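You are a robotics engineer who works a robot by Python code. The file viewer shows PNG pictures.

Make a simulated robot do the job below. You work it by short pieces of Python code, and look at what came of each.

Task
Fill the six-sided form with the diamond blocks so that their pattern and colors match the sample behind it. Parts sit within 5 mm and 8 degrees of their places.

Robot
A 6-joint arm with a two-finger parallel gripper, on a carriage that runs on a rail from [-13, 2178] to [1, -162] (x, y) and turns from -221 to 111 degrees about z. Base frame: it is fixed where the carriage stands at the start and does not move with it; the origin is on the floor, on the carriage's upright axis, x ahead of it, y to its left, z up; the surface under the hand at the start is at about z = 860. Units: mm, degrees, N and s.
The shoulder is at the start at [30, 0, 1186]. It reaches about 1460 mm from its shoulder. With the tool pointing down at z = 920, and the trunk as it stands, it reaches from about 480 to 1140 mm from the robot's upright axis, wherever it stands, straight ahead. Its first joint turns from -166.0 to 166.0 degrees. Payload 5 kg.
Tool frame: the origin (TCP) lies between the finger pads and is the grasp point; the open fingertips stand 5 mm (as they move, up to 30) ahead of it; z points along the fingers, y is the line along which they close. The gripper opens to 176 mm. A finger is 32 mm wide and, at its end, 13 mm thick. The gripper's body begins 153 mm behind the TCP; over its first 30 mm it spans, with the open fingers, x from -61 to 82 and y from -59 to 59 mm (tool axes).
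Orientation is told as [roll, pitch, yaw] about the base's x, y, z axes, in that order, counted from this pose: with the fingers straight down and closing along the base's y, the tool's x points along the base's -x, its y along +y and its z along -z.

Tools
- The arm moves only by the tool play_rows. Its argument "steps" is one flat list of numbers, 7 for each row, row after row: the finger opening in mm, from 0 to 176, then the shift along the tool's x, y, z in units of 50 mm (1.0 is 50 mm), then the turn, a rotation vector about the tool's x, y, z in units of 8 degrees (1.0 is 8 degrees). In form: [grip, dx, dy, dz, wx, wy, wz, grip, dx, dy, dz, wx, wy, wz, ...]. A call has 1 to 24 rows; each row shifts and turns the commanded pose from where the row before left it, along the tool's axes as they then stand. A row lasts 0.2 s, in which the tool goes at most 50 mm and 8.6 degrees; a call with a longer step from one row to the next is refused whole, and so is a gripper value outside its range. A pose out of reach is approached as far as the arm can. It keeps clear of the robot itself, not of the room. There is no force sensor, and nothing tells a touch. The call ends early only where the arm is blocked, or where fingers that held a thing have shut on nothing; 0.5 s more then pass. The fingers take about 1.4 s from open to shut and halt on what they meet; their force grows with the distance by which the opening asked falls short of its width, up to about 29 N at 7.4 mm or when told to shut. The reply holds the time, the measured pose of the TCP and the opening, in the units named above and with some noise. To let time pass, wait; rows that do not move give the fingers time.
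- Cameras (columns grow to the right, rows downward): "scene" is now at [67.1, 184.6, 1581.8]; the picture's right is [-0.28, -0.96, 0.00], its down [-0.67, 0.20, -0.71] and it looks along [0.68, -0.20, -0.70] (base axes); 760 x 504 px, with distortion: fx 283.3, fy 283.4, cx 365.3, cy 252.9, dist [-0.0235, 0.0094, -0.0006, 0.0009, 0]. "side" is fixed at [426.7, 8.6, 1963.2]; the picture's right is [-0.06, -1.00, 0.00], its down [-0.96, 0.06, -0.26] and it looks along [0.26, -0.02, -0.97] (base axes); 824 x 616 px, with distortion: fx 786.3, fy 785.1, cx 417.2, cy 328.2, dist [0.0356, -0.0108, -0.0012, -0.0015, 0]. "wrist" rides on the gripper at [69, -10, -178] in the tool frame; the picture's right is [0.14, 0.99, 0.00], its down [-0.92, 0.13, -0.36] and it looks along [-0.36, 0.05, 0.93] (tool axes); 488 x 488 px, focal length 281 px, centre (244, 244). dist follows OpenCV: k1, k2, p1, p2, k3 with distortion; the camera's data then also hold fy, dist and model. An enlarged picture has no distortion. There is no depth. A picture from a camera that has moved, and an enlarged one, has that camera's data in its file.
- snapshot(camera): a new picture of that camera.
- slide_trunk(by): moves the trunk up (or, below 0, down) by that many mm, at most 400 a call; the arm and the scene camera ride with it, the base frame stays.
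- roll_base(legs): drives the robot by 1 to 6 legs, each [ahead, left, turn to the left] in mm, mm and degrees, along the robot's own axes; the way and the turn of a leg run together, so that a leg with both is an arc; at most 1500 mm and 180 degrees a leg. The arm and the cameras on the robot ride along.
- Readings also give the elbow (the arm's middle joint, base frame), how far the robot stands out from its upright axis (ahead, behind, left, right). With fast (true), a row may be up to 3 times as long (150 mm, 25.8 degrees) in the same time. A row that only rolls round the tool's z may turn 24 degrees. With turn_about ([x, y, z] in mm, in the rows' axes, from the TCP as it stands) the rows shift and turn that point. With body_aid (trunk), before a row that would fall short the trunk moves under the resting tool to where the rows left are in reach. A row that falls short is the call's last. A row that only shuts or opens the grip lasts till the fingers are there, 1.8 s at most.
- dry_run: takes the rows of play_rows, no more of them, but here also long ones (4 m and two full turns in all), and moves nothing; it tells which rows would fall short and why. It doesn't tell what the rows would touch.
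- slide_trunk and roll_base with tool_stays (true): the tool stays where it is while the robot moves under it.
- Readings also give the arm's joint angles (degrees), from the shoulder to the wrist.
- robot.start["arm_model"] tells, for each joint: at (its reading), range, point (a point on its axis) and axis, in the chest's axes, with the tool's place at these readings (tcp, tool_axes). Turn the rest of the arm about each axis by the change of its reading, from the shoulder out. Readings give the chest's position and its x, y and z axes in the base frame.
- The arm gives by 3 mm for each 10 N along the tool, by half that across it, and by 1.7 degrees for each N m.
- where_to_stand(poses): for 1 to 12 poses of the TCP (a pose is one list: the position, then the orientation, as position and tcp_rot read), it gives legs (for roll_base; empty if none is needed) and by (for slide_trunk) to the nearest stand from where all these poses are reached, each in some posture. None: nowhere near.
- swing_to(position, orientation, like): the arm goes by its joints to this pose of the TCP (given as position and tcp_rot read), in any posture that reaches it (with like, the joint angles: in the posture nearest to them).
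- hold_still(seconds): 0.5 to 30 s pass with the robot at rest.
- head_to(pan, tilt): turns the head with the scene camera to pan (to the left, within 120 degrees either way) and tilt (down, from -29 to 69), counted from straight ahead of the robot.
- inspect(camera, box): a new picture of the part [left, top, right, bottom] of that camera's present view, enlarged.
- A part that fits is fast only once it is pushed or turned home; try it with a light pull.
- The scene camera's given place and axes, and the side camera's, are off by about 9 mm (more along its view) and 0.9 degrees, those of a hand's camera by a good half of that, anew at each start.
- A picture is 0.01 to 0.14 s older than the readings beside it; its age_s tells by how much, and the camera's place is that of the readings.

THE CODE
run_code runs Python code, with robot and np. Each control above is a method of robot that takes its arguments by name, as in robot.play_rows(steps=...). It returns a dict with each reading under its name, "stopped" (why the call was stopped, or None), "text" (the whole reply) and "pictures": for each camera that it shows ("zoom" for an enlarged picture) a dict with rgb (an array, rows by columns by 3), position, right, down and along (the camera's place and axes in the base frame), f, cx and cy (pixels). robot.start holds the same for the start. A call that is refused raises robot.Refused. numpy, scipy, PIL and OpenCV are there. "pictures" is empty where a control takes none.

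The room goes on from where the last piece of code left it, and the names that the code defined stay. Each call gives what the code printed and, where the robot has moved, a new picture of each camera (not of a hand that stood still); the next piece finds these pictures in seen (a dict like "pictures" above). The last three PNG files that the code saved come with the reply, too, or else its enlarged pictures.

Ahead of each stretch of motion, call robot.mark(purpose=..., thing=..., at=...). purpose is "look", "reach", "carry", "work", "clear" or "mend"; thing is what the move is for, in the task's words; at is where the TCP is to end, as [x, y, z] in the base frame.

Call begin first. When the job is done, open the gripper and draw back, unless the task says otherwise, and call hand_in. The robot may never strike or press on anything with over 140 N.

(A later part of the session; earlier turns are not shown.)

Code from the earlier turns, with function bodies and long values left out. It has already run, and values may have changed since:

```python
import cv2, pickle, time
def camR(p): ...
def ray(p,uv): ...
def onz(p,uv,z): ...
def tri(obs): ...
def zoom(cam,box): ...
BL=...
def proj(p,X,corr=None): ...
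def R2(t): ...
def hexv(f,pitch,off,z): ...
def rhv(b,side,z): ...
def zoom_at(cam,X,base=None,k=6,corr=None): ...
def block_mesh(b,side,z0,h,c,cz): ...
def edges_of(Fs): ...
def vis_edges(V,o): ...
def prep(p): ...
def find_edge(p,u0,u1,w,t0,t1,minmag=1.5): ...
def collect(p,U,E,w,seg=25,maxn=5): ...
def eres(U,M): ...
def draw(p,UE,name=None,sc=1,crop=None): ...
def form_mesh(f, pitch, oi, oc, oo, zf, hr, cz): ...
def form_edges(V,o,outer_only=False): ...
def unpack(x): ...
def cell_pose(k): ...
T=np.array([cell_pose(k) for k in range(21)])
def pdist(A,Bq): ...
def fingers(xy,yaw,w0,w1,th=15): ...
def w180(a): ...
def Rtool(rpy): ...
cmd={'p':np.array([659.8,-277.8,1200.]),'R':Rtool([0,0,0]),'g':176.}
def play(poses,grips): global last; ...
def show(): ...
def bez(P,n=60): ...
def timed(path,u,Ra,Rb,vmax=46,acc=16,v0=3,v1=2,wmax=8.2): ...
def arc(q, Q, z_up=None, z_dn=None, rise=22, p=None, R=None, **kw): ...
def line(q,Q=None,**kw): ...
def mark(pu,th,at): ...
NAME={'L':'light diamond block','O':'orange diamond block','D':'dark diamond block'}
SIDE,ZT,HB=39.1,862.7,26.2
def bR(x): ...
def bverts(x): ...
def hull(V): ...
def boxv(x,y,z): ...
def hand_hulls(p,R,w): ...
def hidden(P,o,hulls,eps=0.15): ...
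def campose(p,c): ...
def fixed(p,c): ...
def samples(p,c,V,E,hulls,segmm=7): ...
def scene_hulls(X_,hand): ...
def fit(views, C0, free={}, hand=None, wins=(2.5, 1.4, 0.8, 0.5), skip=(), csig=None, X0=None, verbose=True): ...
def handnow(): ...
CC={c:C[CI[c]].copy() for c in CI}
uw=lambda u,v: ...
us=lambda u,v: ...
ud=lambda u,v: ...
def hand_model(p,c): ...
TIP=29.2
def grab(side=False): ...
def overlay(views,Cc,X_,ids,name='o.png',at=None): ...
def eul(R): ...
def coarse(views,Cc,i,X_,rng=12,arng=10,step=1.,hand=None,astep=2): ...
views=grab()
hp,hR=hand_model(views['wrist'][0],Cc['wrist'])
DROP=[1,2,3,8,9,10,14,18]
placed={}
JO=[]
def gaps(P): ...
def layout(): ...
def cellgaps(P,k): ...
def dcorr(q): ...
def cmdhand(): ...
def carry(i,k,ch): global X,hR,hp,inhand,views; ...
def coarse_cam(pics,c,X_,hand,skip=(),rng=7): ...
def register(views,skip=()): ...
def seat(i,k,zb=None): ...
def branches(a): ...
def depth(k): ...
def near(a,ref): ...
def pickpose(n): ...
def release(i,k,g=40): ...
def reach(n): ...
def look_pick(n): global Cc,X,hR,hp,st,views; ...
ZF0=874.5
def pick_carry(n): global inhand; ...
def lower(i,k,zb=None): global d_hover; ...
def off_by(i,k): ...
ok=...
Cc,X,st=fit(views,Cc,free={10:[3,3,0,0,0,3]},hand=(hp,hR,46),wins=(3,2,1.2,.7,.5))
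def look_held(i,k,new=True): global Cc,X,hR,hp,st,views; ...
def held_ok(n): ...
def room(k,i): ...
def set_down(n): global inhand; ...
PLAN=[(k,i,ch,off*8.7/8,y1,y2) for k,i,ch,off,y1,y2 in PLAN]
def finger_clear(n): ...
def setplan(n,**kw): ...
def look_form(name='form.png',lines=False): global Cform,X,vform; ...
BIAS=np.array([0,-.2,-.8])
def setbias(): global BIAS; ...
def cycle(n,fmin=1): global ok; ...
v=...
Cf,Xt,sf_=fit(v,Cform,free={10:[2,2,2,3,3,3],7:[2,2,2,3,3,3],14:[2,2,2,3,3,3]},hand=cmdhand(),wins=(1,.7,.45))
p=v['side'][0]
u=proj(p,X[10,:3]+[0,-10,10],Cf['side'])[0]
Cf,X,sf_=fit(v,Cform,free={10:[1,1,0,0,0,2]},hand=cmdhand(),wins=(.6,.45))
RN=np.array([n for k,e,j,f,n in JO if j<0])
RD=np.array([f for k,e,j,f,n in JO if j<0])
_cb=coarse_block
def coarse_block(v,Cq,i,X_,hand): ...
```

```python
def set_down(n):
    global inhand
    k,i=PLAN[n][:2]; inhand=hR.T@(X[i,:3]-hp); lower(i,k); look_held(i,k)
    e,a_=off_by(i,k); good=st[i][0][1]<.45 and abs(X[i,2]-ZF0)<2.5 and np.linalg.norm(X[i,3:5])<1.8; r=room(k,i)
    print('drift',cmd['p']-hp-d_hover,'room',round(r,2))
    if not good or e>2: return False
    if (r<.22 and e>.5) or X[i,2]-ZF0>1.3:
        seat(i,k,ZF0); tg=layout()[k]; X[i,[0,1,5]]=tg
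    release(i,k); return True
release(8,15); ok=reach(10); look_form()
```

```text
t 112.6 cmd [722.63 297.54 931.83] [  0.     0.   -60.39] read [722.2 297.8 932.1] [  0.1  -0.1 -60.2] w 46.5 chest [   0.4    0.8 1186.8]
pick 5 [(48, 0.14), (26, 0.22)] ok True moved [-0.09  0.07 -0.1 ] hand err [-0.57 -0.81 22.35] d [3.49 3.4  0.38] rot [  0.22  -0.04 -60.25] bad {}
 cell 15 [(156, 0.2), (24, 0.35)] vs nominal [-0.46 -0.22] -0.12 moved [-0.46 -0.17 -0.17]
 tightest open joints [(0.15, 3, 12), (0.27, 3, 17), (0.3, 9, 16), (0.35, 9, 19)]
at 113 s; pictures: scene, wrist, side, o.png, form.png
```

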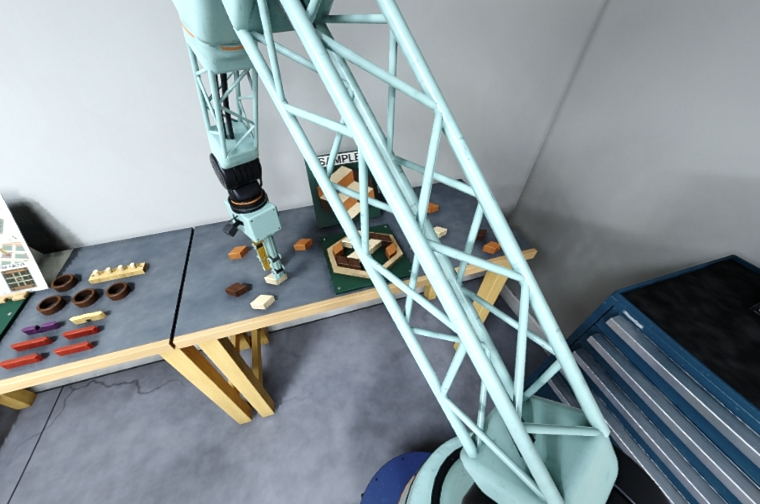

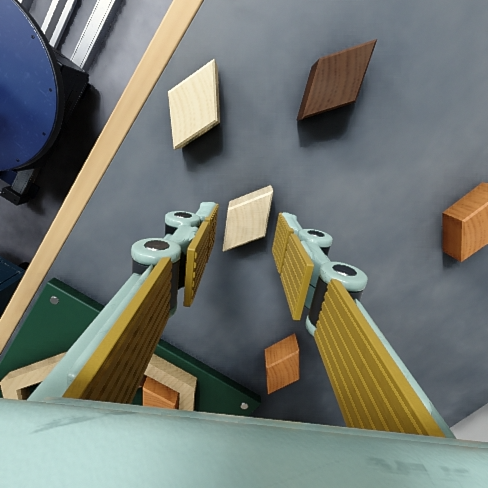

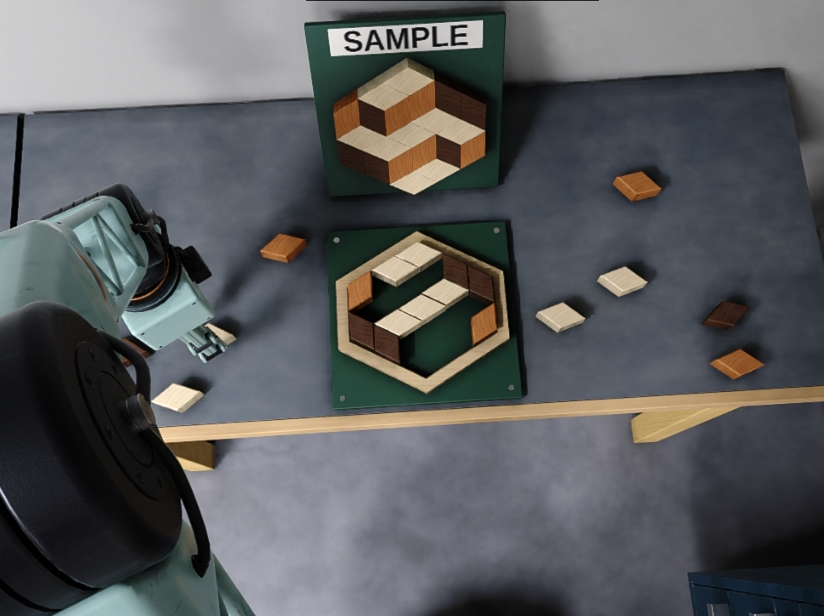

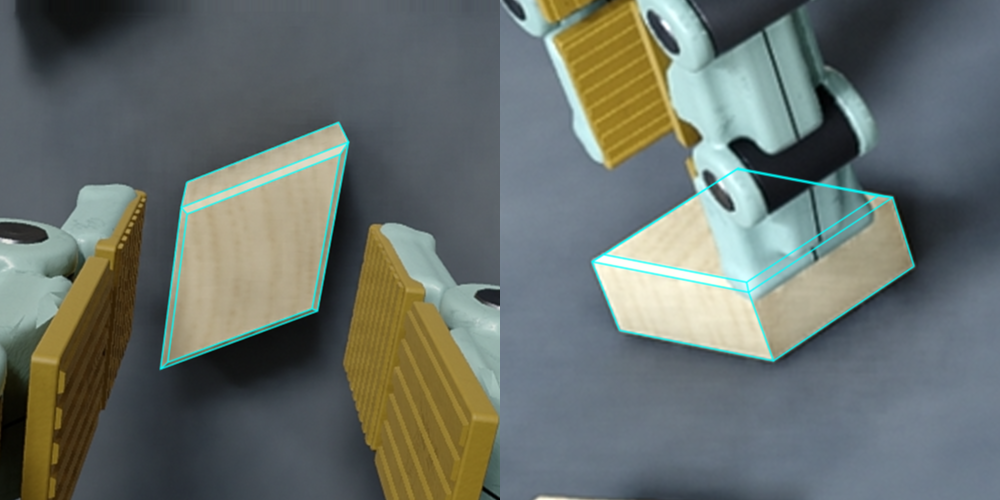

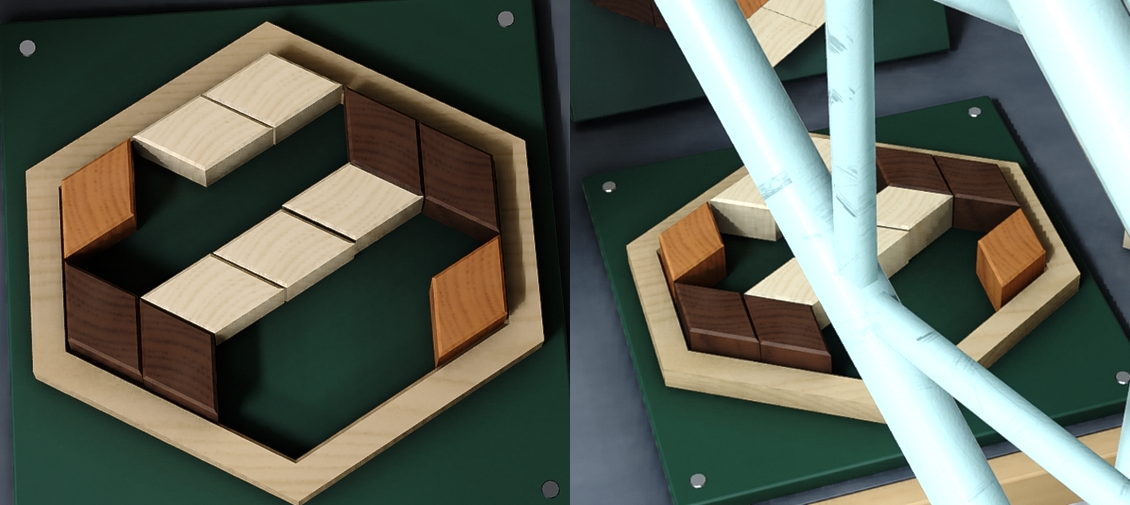

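```python
cycle(10)
```

```text
t 117.6 cmd [685.14 -42.75 953.17] [  0.    0.  -59.8] read [686.  -41.9 955. ] [  0.   -0.1 -60.1] w 33.7 chest [   0.4    0.7 1186.8]
fit form [(108, 0.06), (192, 0.14)] held [(45, 0.15), (22, 0.27)] bad {}
held [682.37 -42.49 907.99   0.44   0.35  90.04] err [0.65 0.62] -0.31 inhand [ 1.22  0.65 45.8 ] was [ 0.    0.55 46.4 ] d [ 2.76  1.11 -0.63]
finger clearance 14.1
t 119.5 cmd [685.03 -43.98 918.82] [  0.     0.   -59.49] read [685.3 -44.2 919.5] [ -0.1  -0.2 -59.5] w 33.7 chest [   0.2    0.6 1186.9]
fit form [(95, 0.06), (163, 0.11)] held [(45, 0.15), (21, 0.16)] bad {}
held [682.42 -44.51 874.45   0.21   0.07  90.51] err [ 0.7 -1.4] 0.17 inhand [ 1.13  0.68 45.82] was [ 1.22  0.65 45.8 ] d [ 2.77  1.78 -1.44]
drift [ 0.01  0.67 -0.81] room 0.22
t 122.5 cmd [ 724.19 -207.59  931.2 ] [  0.    0.  -71.5] read [ 724.8 -207.2  931.5] [  0.    0.1 -71.5] w 46.5 chest [   0.4    0.7 1186.8]
pick 16 [(46, 0.12), (35, 0.1)] ok True moved [-0.06  0.12 -0.07] hand err [-0.19 -1.12 22.25] d [ 3.85  0.67 -0.15] rot [  0.01   0.2  -71.51] bad {}
 cell 19 [(91, 0.12), (45, 0.25)] vs nominal [ 0.2 -1.6] 0.19 moved [-0.02 -0.08 -0.1 ]
 tightest open joints [(0.15, 3, 12), (0.25, 10, 18), (0.27, 3, 17), (0.3, 5, 18)]
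at 123 s; pictures: scene, wrist, side, o.png, form.png
```

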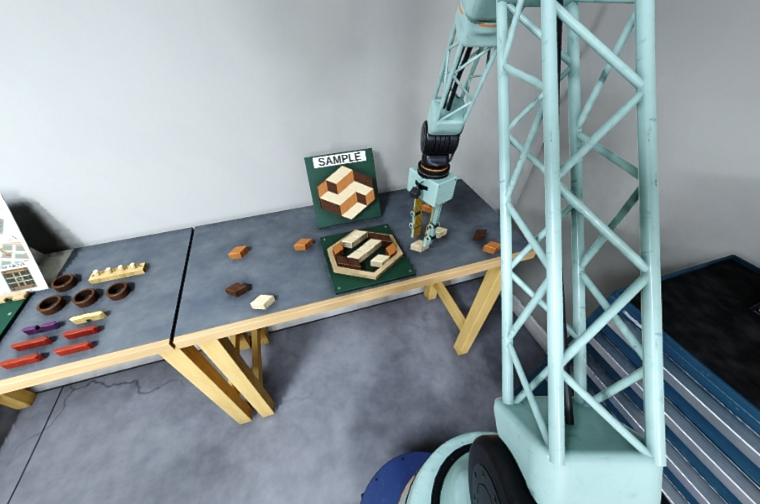

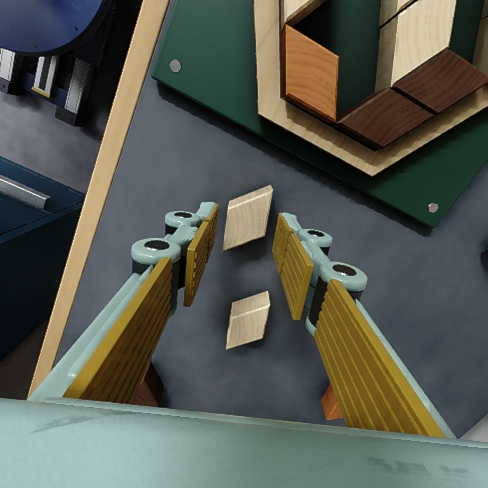

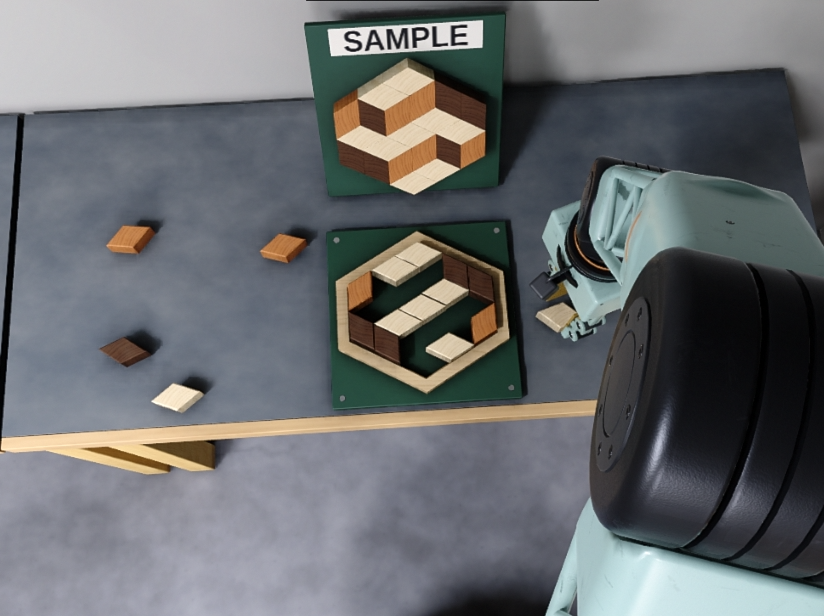

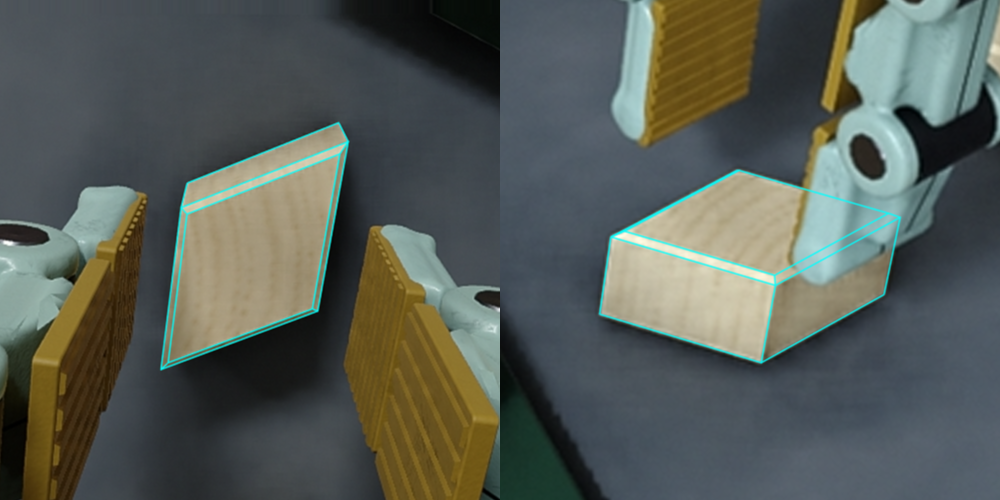

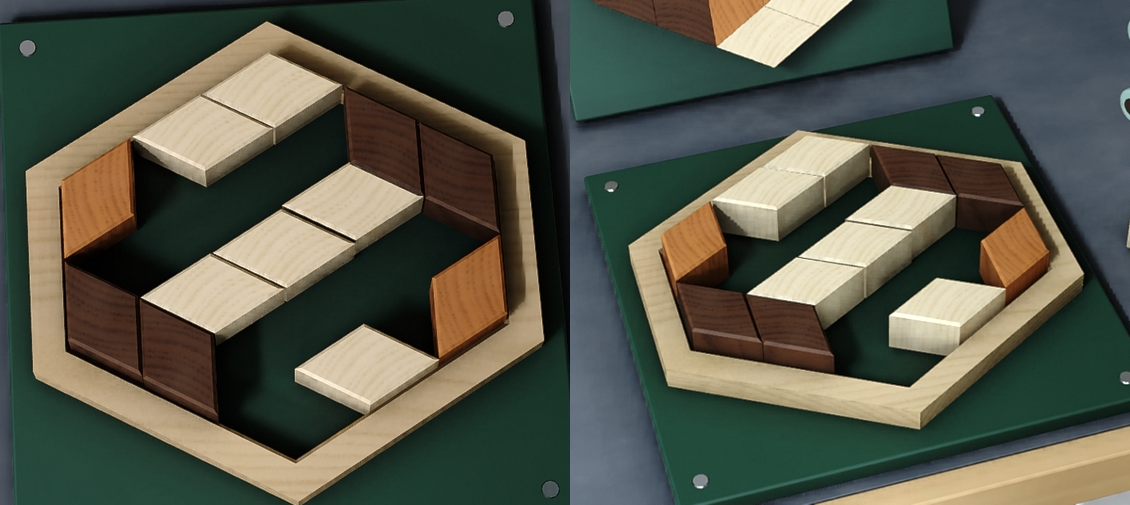

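```python
def depth(k): return 7.4 if k in DROP else 9.0
cycle(11,-.8)
```

```text
t 126.9 cmd [665.17  -8.68 952.73] [  0.     0.   -59.33] read [666.1  -8.6 951.5] [  0.1   0.  -59.3] w 34.1 chest [   0.4    0.6 1186.8]
fit form [(108, 0.09), (191, 0.14)] held [(44, 0.14), (21, 0.27)] bad {}
held [663.87 -10.11 906.41   0.78  -0.22  90.89] err [ 1.84 -0.8 ] 0.23 inhand [-0.88  0.88 45.86] was [-0.    0.55 46.4 ] d [2.63 1.16 0.47]
finger clearance -0.6
t 128.9 cmd [663.9   -8.42 919.71] [  0.     0.   -59.56] read [664.2  -7.5 920. ] [  0.1   0.  -59.7] w 34.1 chest [   0.1    0.8 1186.9]
fit form [(102, 0.09), (163, 0.12)] held [(39, 0.12), (15, 0.11)] bad {}
held [662.6   -9.97 874.56   0.28  -0.4   90.15] err [ 0.56 -0.65] -0.51 inhand [-1.2   0.79 45.79] was [-0.88  0.88 45.86] d [ 2.74  1.04 -0.64]
drift [ 0.11 -0.12 -1.11] room 0.27
t 133.1 cmd [ 640.2  -450.64  932.77] [  0.     0.   -69.26] read [ 639.6 -450.8  932.4] [  0.1   0.  -69.5] w 46.3 chest [   0.4    0.7 1186.8]
pick 20 [(48, 0.06), (38, 0.15)] ok True moved [ 0.01  0.12 -0.  ] hand err [-1.09 -0.67 21.2 ] d [ 4.12 -2.07  0.87] rot [  0.32  -0.   -69.53] bad {}
 cell 19 [(78, 0.13), (38, 0.31)] vs nominal [ 0.45 -1.54] 1.46 moved [0.24 0.06 1.27]
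 cell 20 [(92, 0.14), (46, 0.36)] vs nominal [ 0.29 -1.44] -0.18 moved [-0.12 -0.12 -0.1 ]
 tightest open joints [(-0.05, 10, 19), (0.04, 9, 19), (0.06, 10, 18), (0.15, 3, 12)]
at 133 s; pictures: scene, wrist, side, o.png, form.png
```

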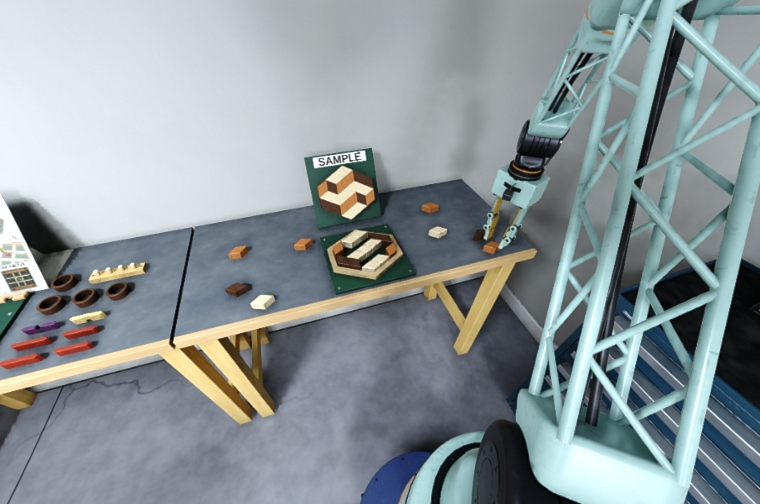

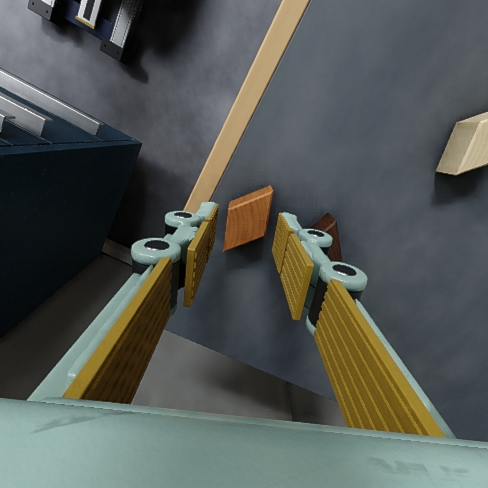

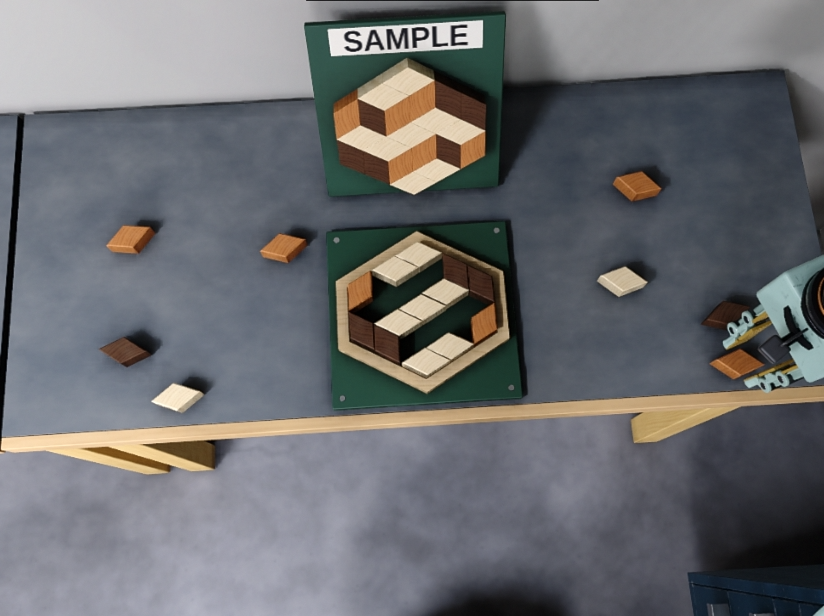

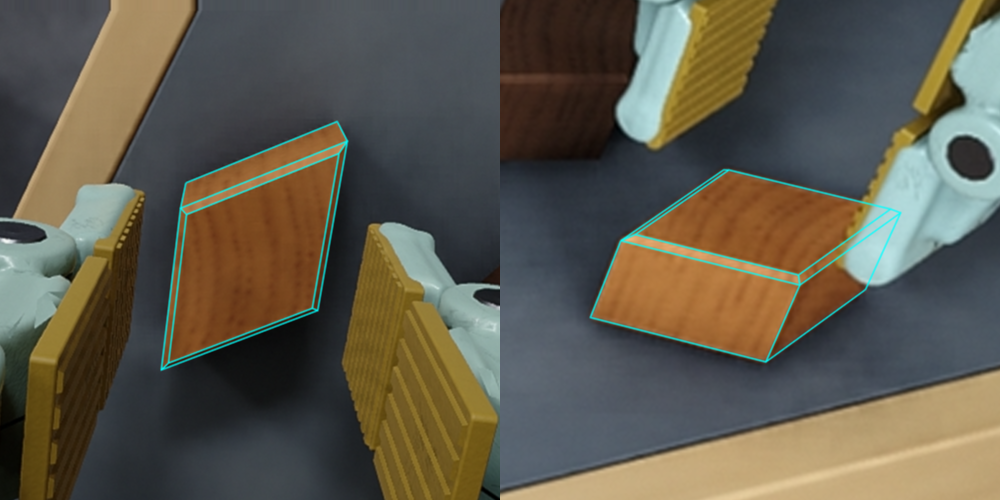

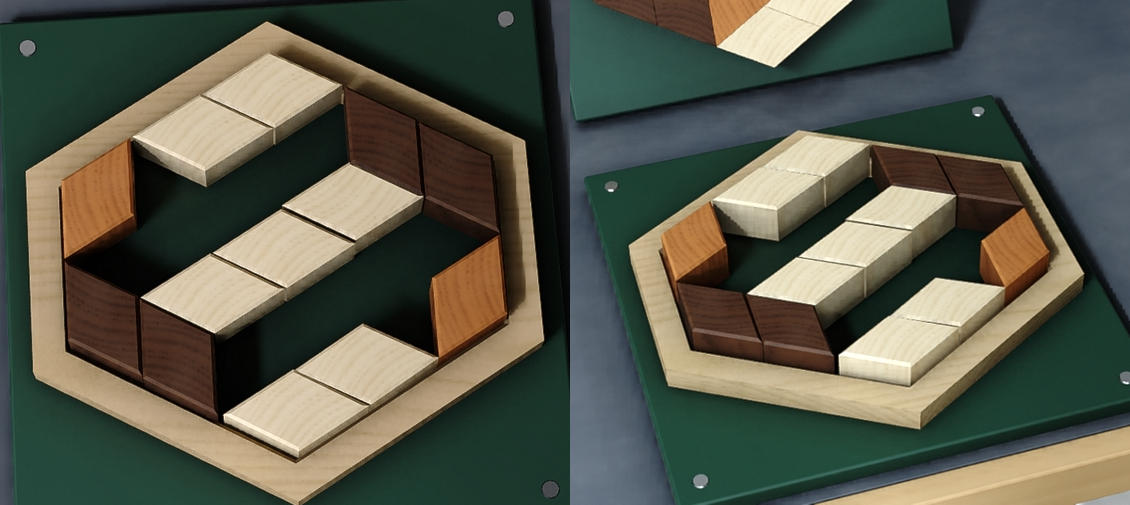

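```python
def insert(n):
    global inhand
    k,i=PLAN[n][:2]; inhand=hR.T@(X[i,:3]-hp); setbias(); zb=ZF0+HB+1.0-(inhand[2]-TIP)
    lower(i,k,zb); look_held(i,k); print('aimed z',round(zb,1),'drift',cmd['p']-hp-d_hover)
    return abs(X[i,2]-zb)<2.5 and np.linalg.norm(X[i,3:5])<2.5 and off_by(i,k)[0]<2
n=12; assert ok; pick_carry(n); ok=False
if held_ok(n): print(insert(n))
```

```text
t 138.3 cmd [795.8 -25.5 954.1] [0.   0.   0.44] read [796.9 -24.9 954.4] [0.  0.2 0.3] w 34.2 chest [   0.3    0.7 1186.8]
fit form [(75, 0.13), (166, 0.14)] held [(45, 0.08), (39, 0.15)] bad {16: [(44, 0.19), (46, 0.46)]}
held [793.69 -25.63 904.88   0.1    0.45 -29.84] err [1.66 0.07] -0.0 inhand [ 0.64  0.65 48.72] was [ 0.    0.55 48.  ] d [1.2  0.89 0.5 ]
t 139.9 cmd [795.27 -26.06 930.24] [0.   0.   0.44] read [794.5 -24.6 929.1] [-0.1  0.   0.1] w 34.2 chest [   0.4    0.7 1186.8]
fit form [(64, 0.1), (198, 0.15)] held [(36, 0.15), (27, 0.16)] bad {4: [(15, 0.57), (12, 0.14)], 11: [(34, 0.75), (39, 0.59)]}
held [791.06 -25.12 880.73   0.45  -0.22 -29.81] err [-0.97  0.58] 0.03 inhand [ 0.52  0.88 48.74] was [ 0.64  0.65 48.72] d [ 3.82 -0.09  0.76]
aimed z 882.2 drift [ 2.61 -0.98  0.26]
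True
at 140 s; pictures: scene, wrist, side, o.png
```

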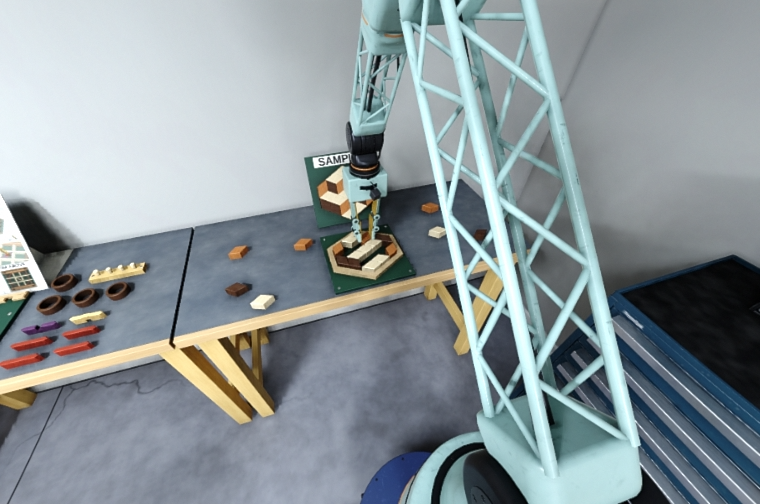

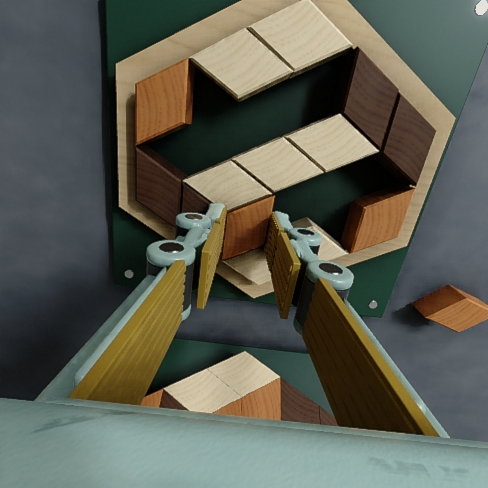

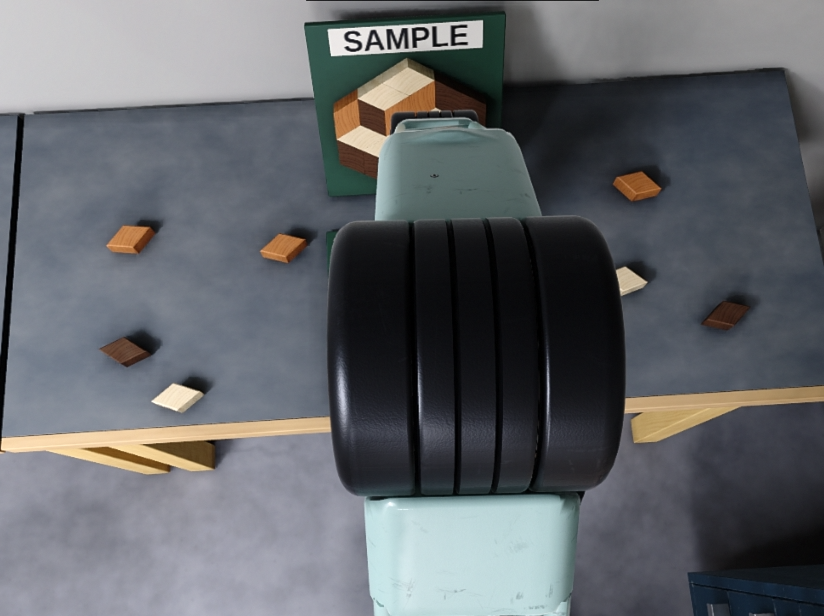

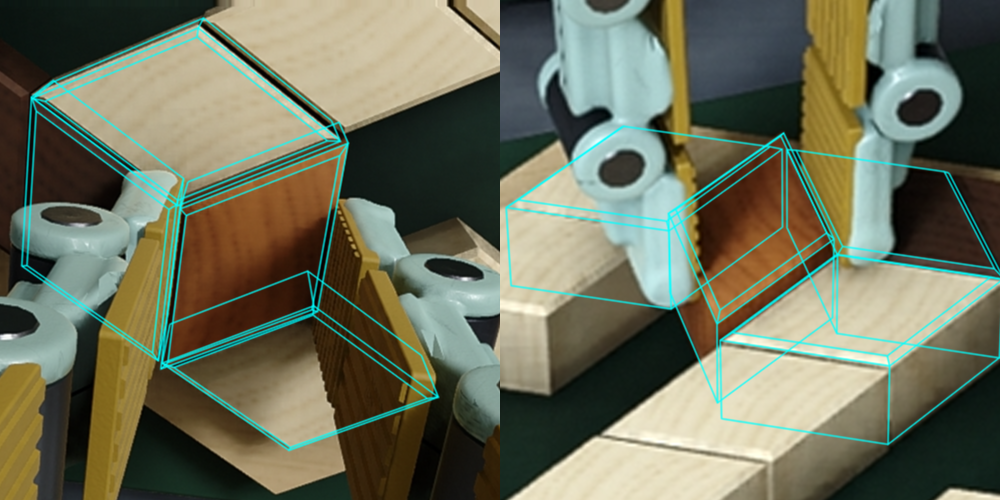

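```python
def let_slide(n):
    global views,X,Cc,hp,hR,st
    k,i=PLAN[n][:2]; CC.update(Cc); up=max(0,ZF0+HB+.6-(hp[2]-TIP))
    mark('clear',NAME[BL[i][0]],cmd['p']+[0,0,20])
    q=cmd['p']+[0,0,up]; play([(q,cmd['R'])]*(3 if up>0 else 2),[39]*(3 if up>0 else 2)); show()
    return check_home(n)
def check_home(n):
    global views,X,Cc,hp,hR,st
    k,i=PLAN[n][:2]; views=grab(); Cc=register(views,(i,)); hp,hR=hand_model(views['wrist'][0],Cc['wrist']); h=(hp,hR,last['grip_width'])
    X0=X.copy(); X0[i,2:5]=[ZF0,0,0]; vv={c:views[c][:1] for c in views}; X0[i]=_cb(vv,Cc,i,X0,h,rng=1.5,arng=2)
    Cc,X,st=fit(views,Cc,free={i:[2,2,2,2,2,2]},hand=h,wins=(.9,.6,.5),X0=X0,verbose=False)
    print('after release',X[i],st[i]); placed[k]=i
    overlay(views,Cc,X,[i],'r.png'); good=abs(X[i,2]-ZF0)<.9 and np.linalg.norm(X[i,3:5])<1.8 and st[i][0][1]<.45
    if good: X[i,2:5]=[ZF0,0,0]
    return good
print(let_slide(12))
```

```text
t 140.9 cmd [795.27 -26.06 931.26] [0.   0.   0.44] read [794.3 -24.  930.7] [-0.1 -0.1  0.1] w 39.1 chest [   0.3    0.7 1186.8]
after release [792.87 -25.1  875.27   0.57  -3.51 -30.55] [(38, 0.24), (25, 0.35)]
False
at 141 s; pictures: scene, wrist, side, r.png
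```

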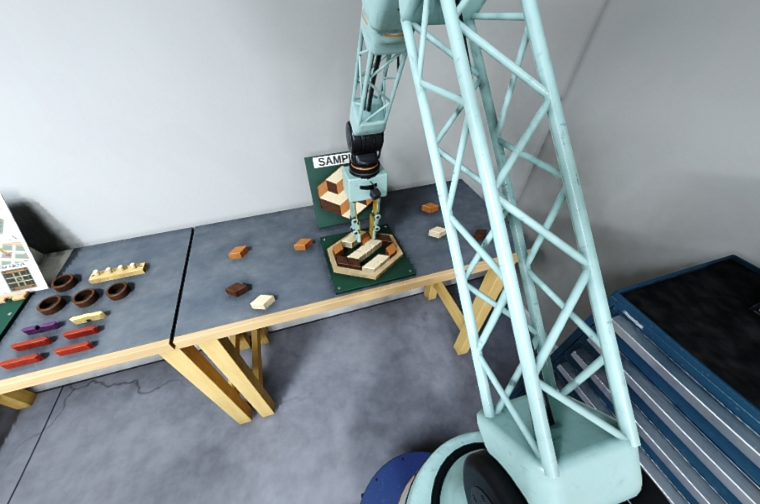

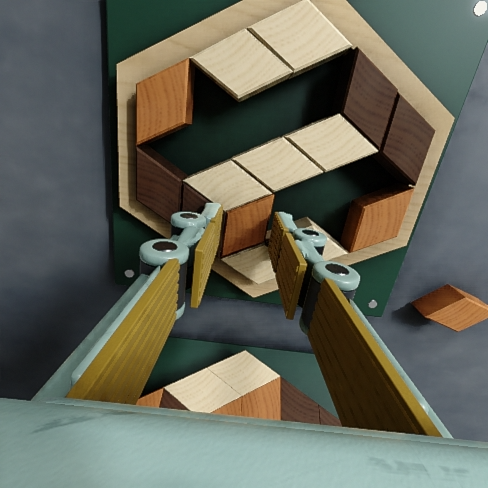

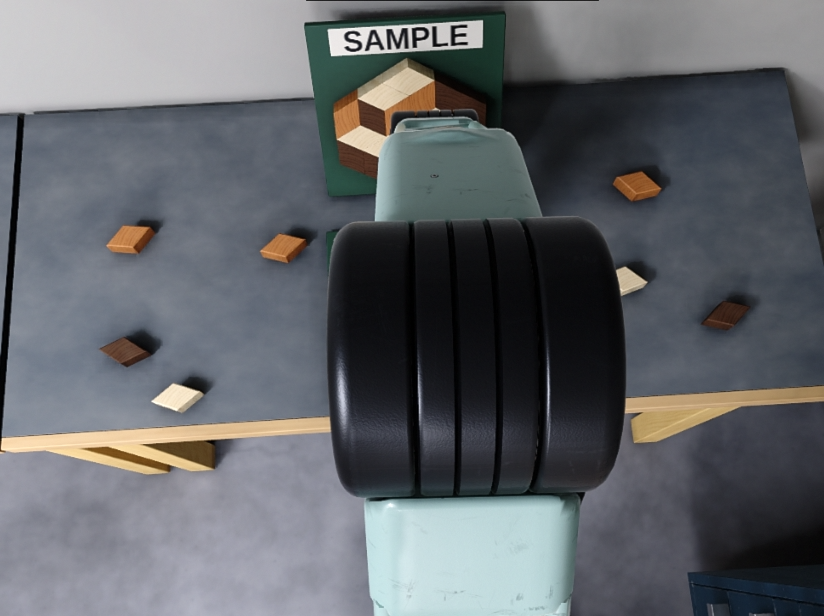

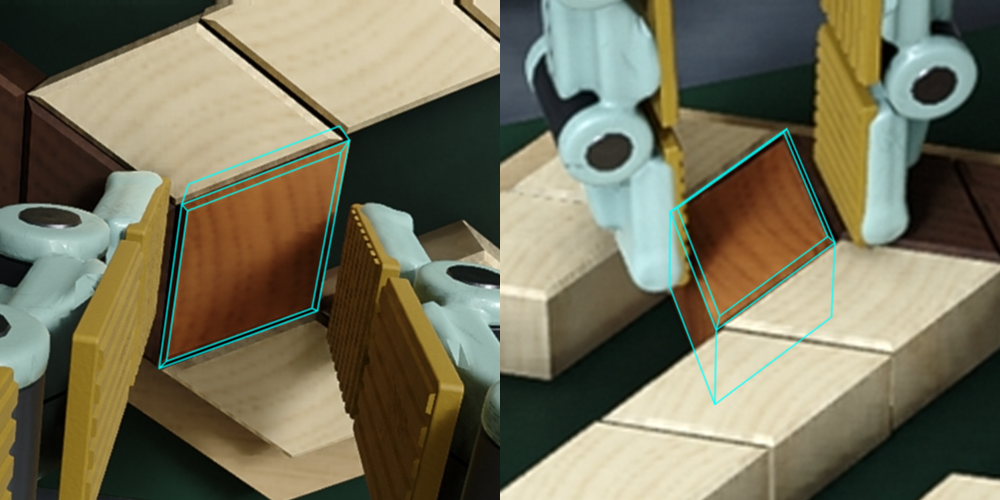

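```python
def flatten(i):
    X[i,:2]=bverts(X[i])[8:].mean(0)[:2]; X[i,2:5]=[ZF0,0,0]
def heights(ks=None):
    fr={placed[k]:[1,1,2,0,0,2] for k in (ks or placed)}
    _,Xt,s_=fit(vform,Cform,free=fr,hand=cmdhand(),wins=(.8,.5),verbose=False)
    print(' heights',{k:round(float(Xt[placed[k],2]-ZF0),1) for k in (ks or placed)})
flatten(20); ok=reach(13); look_form(); heights([3,17,12,4])
```

```text
t 143.2 cmd [854.46 190.68 932.85] [  0.     0.   -47.63] read [854.7 190.8 932.6] [ -0.4   0.1 -47.6] w 46.4 chest [   0.3    0.7 1186.8]
pick 3 [(48, 0.11), (36, 0.15)] ok True moved [ 0.04 -0.03 -0.01] hand err [ 0.11 -0.71 21.66] d [3.26 2.89 0.48] rot [ -0.28   0.12 -47.59] bad {}
 cell 5 [(69, 0.12), (15, 0.95)] vs nominal [ 0.   -0.64] 0.09 moved [ 0.01 -0.01  0.03]
 cell 17 [(154, 0.12), (46, 0.17)] vs nominal [ 0.41 -0.95] -0.04 moved [-0.66 -0.29 -0.17]
 cell 11 [(73, 0.1), (17, 0.61)] vs nominal [ 0.58 -0.7 ] 0.01 moved [ 0.02 -0.02  0.02]
 cell 3 [(99, 0.13), (41, 0.3)] vs nominal [-0.31 -0.02] -0.93 moved [-0.13 -0.01 -0.15]
 tightest open joints [(-0.05, 10, 19), (0.04, 9, 19), (0.08, 10, 18), (0.24, 5, 18)]
 heights {3: -0.5, 17: 0.0, 12: 0.0, 4: -0.4}
at 143 s; pictures: scene, wrist, side, o.png, form.png
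```

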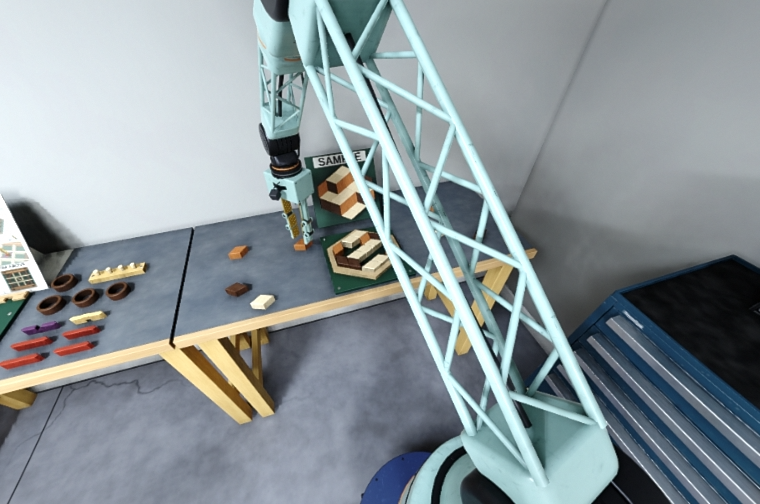

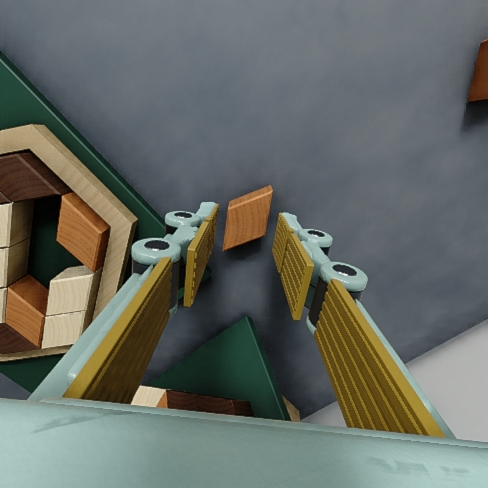

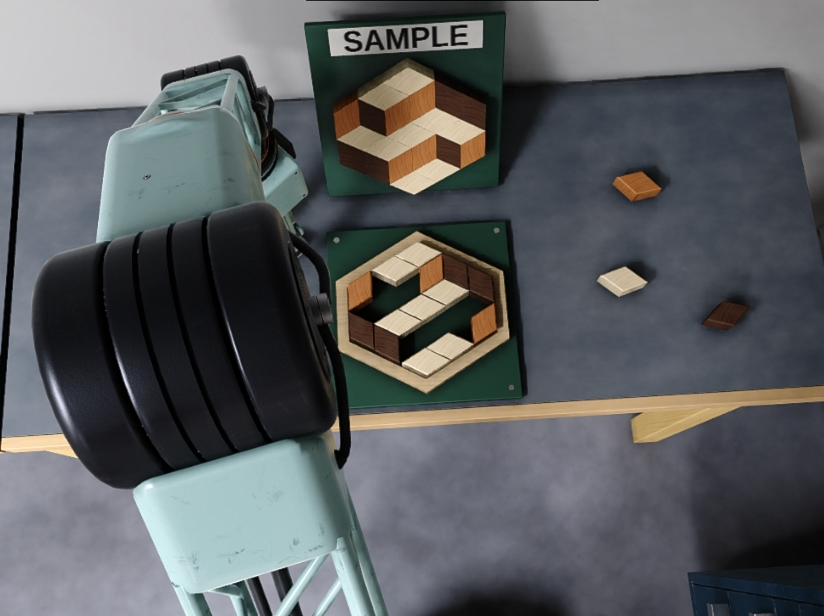

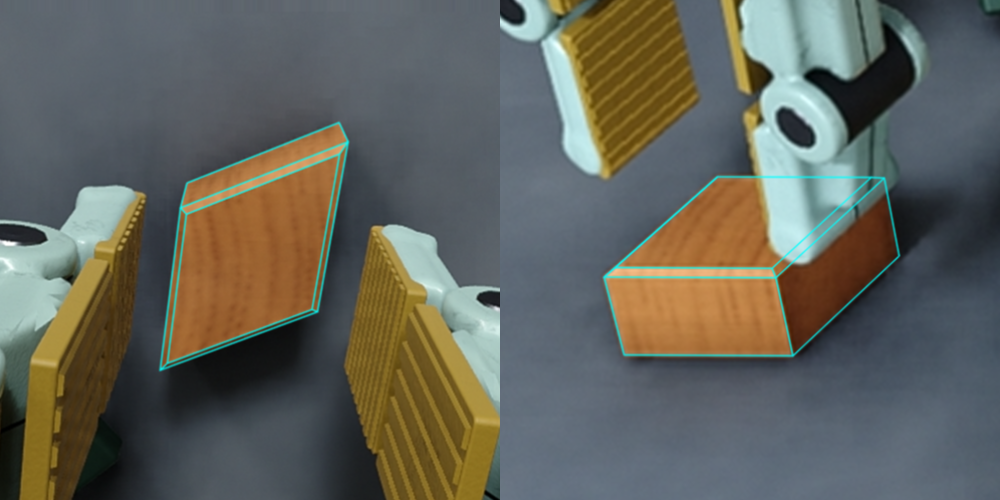

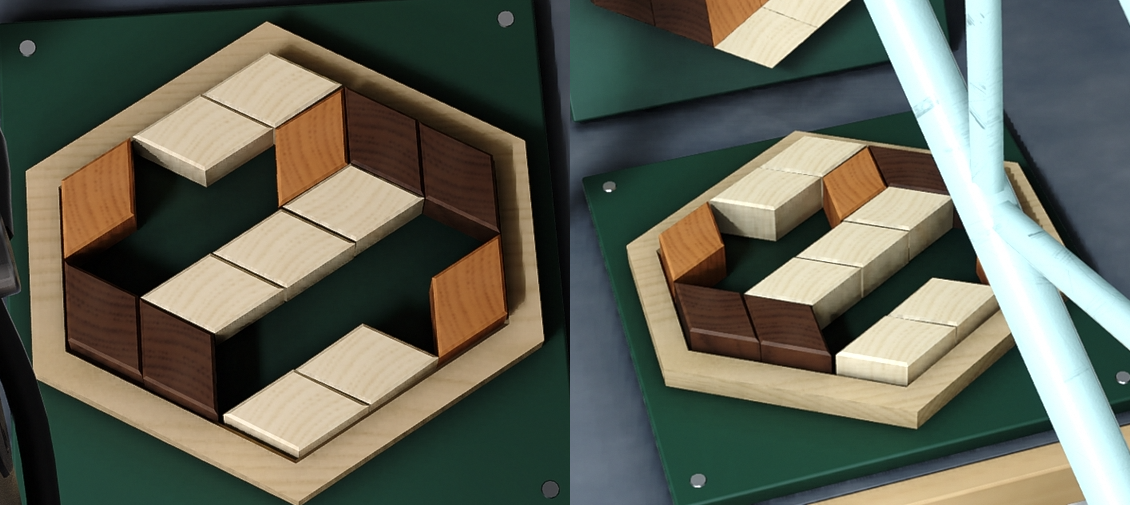

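```python
def check_home(n):
    global views,X,Cc,hp,hR,st
    k,i=PLAN[n][:2]; views=grab(); Cc=register(views,(i,)); hp,hR=hand_model(views['wrist'][0],Cc['wrist']); h=(hp,hR,last['grip_width'])
    X0=X.copy(); X0[i,2:5]=[ZF0,0,0]; vv={c:views[c][:1] for c in views}; X0[i]=_cb(vv,Cc,i,X0,h,rng=1.5,arng=2)
    Cc,X,st=fit(views,Cc,free={i:[2,2,2,0,0,2]},hand=h,wins=(.9,.6,.5),X0=X0,verbose=False)
    print('after release',X[i],st[i]); placed[k]=i
    overlay(views,Cc,X,[i],'r.png'); good=abs(X[i,2]-ZF0)<1.3 and st[i][0][1]<.55 and (st[i][1][0]<12 or st[i][1][1]<.6)
    if good: flatten(i)
    return good
def pocket(n):
    global ok
    assert ok; pick_carry(n); ok=False
    if held_ok(n) and insert(n) and let_slide(n) and n+1<len(PLAN): ok=reach(n+1); look_form(); heights([PLAN[n][0]])
pocket(13)
```

```text
t 147.5 cmd [774.43   9.67 954.11] [0.   0.   0.31] read [774.6  10.  954.8] [-0.1  0.1  0.2] w 34.2 chest [   0.3    0.7 1186.8]
fit form [(81, 0.07), (199, 0.14)] held [(34, 0.22), (38, 0.41)] bad {20: [(6, 1.08), (13, 0.74)]}
held [772.    10.22 906.82   1.17  -3.28 -29.67] err [1.01 1.05] -0.03 inhand [-0.88  1.24 47.22] was [ 0.    0.55 48.  ] d [3.16 0.66 0.07]
at 148 s; pictures: scene, wrist, side, o.png
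```

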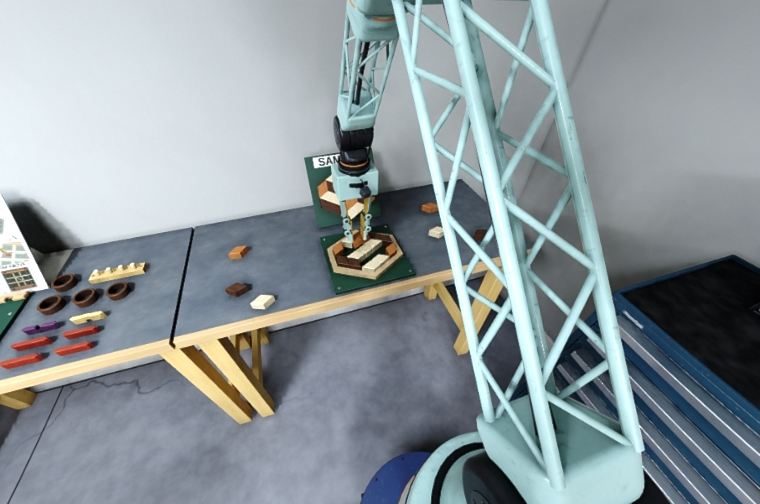

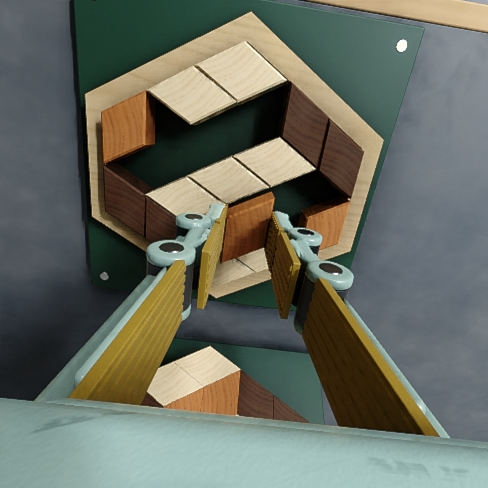

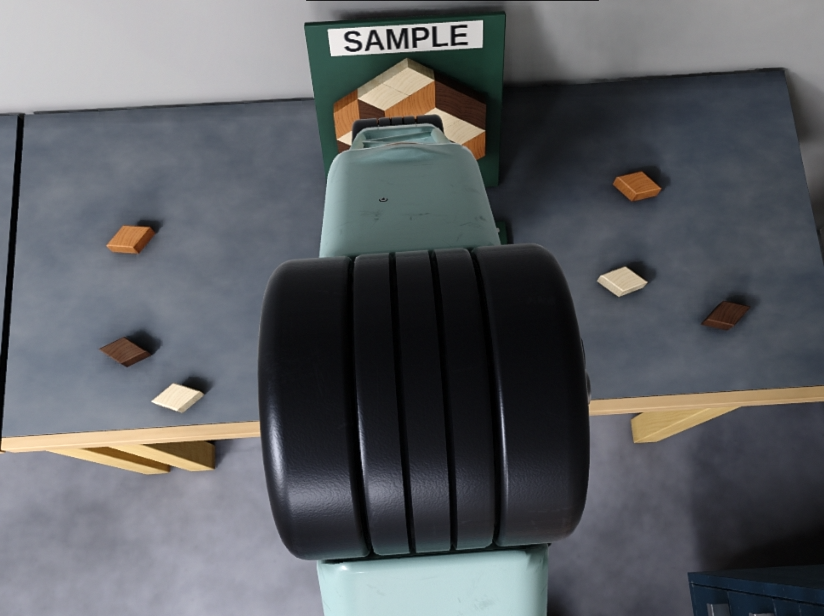

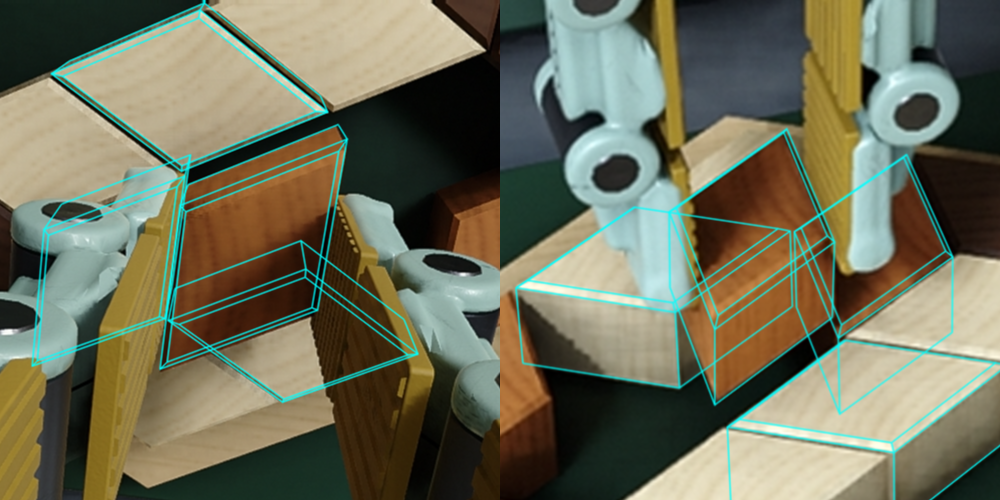

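```python
def coarse_held(v,Cq,i,X_,hand,hR):
    VF,Hb,Hf,Hh=scene_hulls(X_,hand); ss=np.arange(-24,24.1,.5); Gs=[];Js=[]; V=bverts(X_[i])
    hs=Hh+Hf+[Hb[j] for j in Hb if j!=i and np.linalg.norm(X_[j,:2]-X_[i,:2])<110]
    for c in v:
        p=v[c][0]; o,_=campose(p,Cq[c]); img=prep(p)
        U,S=samples(p,Cq[c],V,[e for e,_ in vis_edges(V,o)],hs); dU=[proj(p,V+hR[:,k],Cq[c])-U for k in range(3)]
        for a_,b_,t0,t1 in S:
            d=U[b_]-U[a_]; n=np.array([-d[1],d[0]])/np.linalg.norm(d); t=(t0+t1)/2
            pts=(U[a_]+np.linspace(t0,t1,10)[:,None,None]*d+ss[None,:,None]*n).astype(np.float32)
            pr=cv2.remap(img,pts[...,0],pts[...,1],cv2.INTER_LINEAR,borderMode=cv2.BORDER_REPLICATE).mean(0)
            Gs.append(np.sqrt(np.linalg.norm(np.gradient(pr,axis=0),axis=1))); Js.append([((1-t)*q[a_]+t*q[b_])@n for q in dU])
    D=np.stack(np.meshgrid(np.arange(-3,3.1,.25),np.arange(-.5,.6,.25),np.arange(-3,3.1,.25),indexing='ij'),-1).reshape(-1,3); sc=np.zeros(len(D))
    for G_,J in zip(Gs,Js): sc+=np.interp(D@J,ss,G_)
    return hR@D[sc.argmax()]
def look_held(i,k,new=True):
    global views,X,hp,hR,Cc,st
    if new: views=grab()
    Cc=register(views,(i,))
    hp,hR=hand_model(views['wrist'][0],Cc['wrist']); X[i,:3]=hp+hR@inhand; X[i,3:5]=0; h=(hp,hR,last['grip_width'])
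    X[i,:3]+=coarse_held(views,Cc,i,X,h,hR)
    Cc,X,st=fit(views,Cc,free={i:[3,3,3,1,1,3]},hand=h,wins=(.8,.6,.5),verbose=False)
    hp,hR=hand_model(views['wrist'][0],Cc['wrist']); tg=layout()[k]
    print('fit form',st.get(-1),'held',st.get(i),'bad',{j:v for j,v in st.items() if any(n>12 and m>.45 for n,m in v)})
    print('held',X[i],'err',X[i,:2]-tg[:2],round(w180(X[i,5]-tg[2]),2),'inhand',hR.T@(X[i,:3]-hp),'was',inhand,'d',cmd['p']-hp)
    overlay(views,Cc,X,[i])
look_held(3,2,False)
```

```text
fit form [(81, 0.07), (199, 0.13)] held [(44, 0.06), (38, 0.1)] bad {20: [(3, 1.12), (13, 0.72)]}
held [772.17   9.61 906.19  -0.19   0.67 -29.81] err [1.18 0.44] -0.17 inhand [-1.05  0.63 47.85] was [ 0.    0.55 48.  ] d [3.15 0.66 0.07]
at 148 s; pictures: o.png
```

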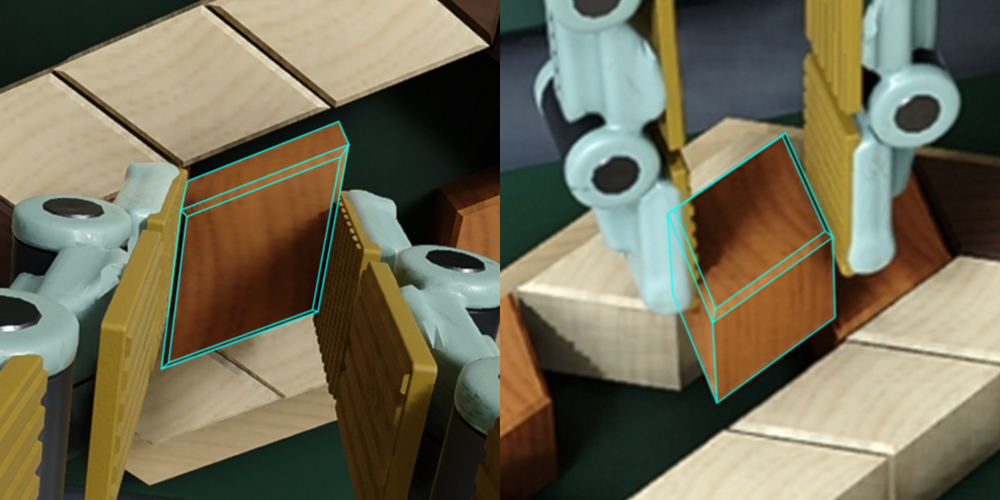

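```python
n=13
if held_ok(n) and insert(n) and let_slide(n): ok=reach(n+1); look_form(); heights([2,3])
```

```text
t 149.0 cmd [773.61   8.89 929.92] [0.   0.   0.48] read [773.3   9.8 929.7] [0.  0.1 0.1] w 34.2 chest [   0.4    0.7 1186.8]
fit form [(79, 0.1), (197, 0.14)] held [(37, 0.14), (27, 0.17)] bad {}
held [771.25   8.22 882.25   0.09   0.61 -29.89] err [ 0.26 -0.96] -0.25 inhand [-1.02  0.71 47.63] was [-1.05  0.63 47.85] d [3.2  1.4  0.04]
aimed z 883.1 drift [ 0.05  0.75 -0.03]
t 150.4 cmd [773.61   8.89 930.54] [0.   0.   0.48] read [773.2   9.9 929.9] [0.  0.1 0.6] w 39.5 chest [   0.3    0.7 1186.8]
after release [771.04   9.07 874.52   0.     0.   -30.6 ] [(40, 0.09), (28, 0.2)]
t 153.5 cmd [710.   418.93 934.17] [ 0.    0.   54.29] read [709.2 419.2 935.6] [ 0.1  0.3 54.3] w 46.4 chest [   0.2    0.6 1186.8]
pick 6 [(48, 0.09), (32, 0.14)] ok True moved [ 0.03  0.08 -0.08] hand err [ 0.67  0.05 23.78] d [ 1.97  3.63 -0.31] rot [ 0.24  0.43 54.29] bad {}
 cell 4 [(63, 0.18), (12, 0.47)] vs nominal [1.23 0.69] 0.16 moved [ 0.79  1.32 -0.13]
 cell 5 [(72, 0.14), (15, 0.96)] vs nominal [ 0.03 -0.62] 0.03 moved [ 0.02  0.02 -0.06]
 cell 17 [(154, 0.14), (28, 0.55)] vs nominal [ 0.18 -1.32] 0.13 moved [-0.24 -0.37  0.17]
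 cell 19 [(78, 0.13), (17, 0.85)] vs nominal [ 0.45 -1.56] 1.47 moved [-0.01 -0.01  0.01]
 cell 20 [(92, 0.14), (19, 0.46)] vs nominal [ 0.28 -1.47] -0.16 moved [ 0.   -0.02 -0.01]
 cell 3 [(82, 0.26), (6, 1.26)] vs nominal [-1.24  0.27] 0.06 moved [-0.94  0.29  0.98]
 cell 2 [(116, 0.11), (13, 0.34)] vs nominal [-0.39  0.07] -0.83 moved [-0.    0.   -0.01]
 tightest open joints [(-0.05, 10, 19), (0.04, 9, 19), (0.1, 10, 18), (0.22, 5, 18)]
 heights {2: -0.3, 3: 1.8}
at 153 s; pictures: scene, wrist, side, r.png, o.png, form.png
```

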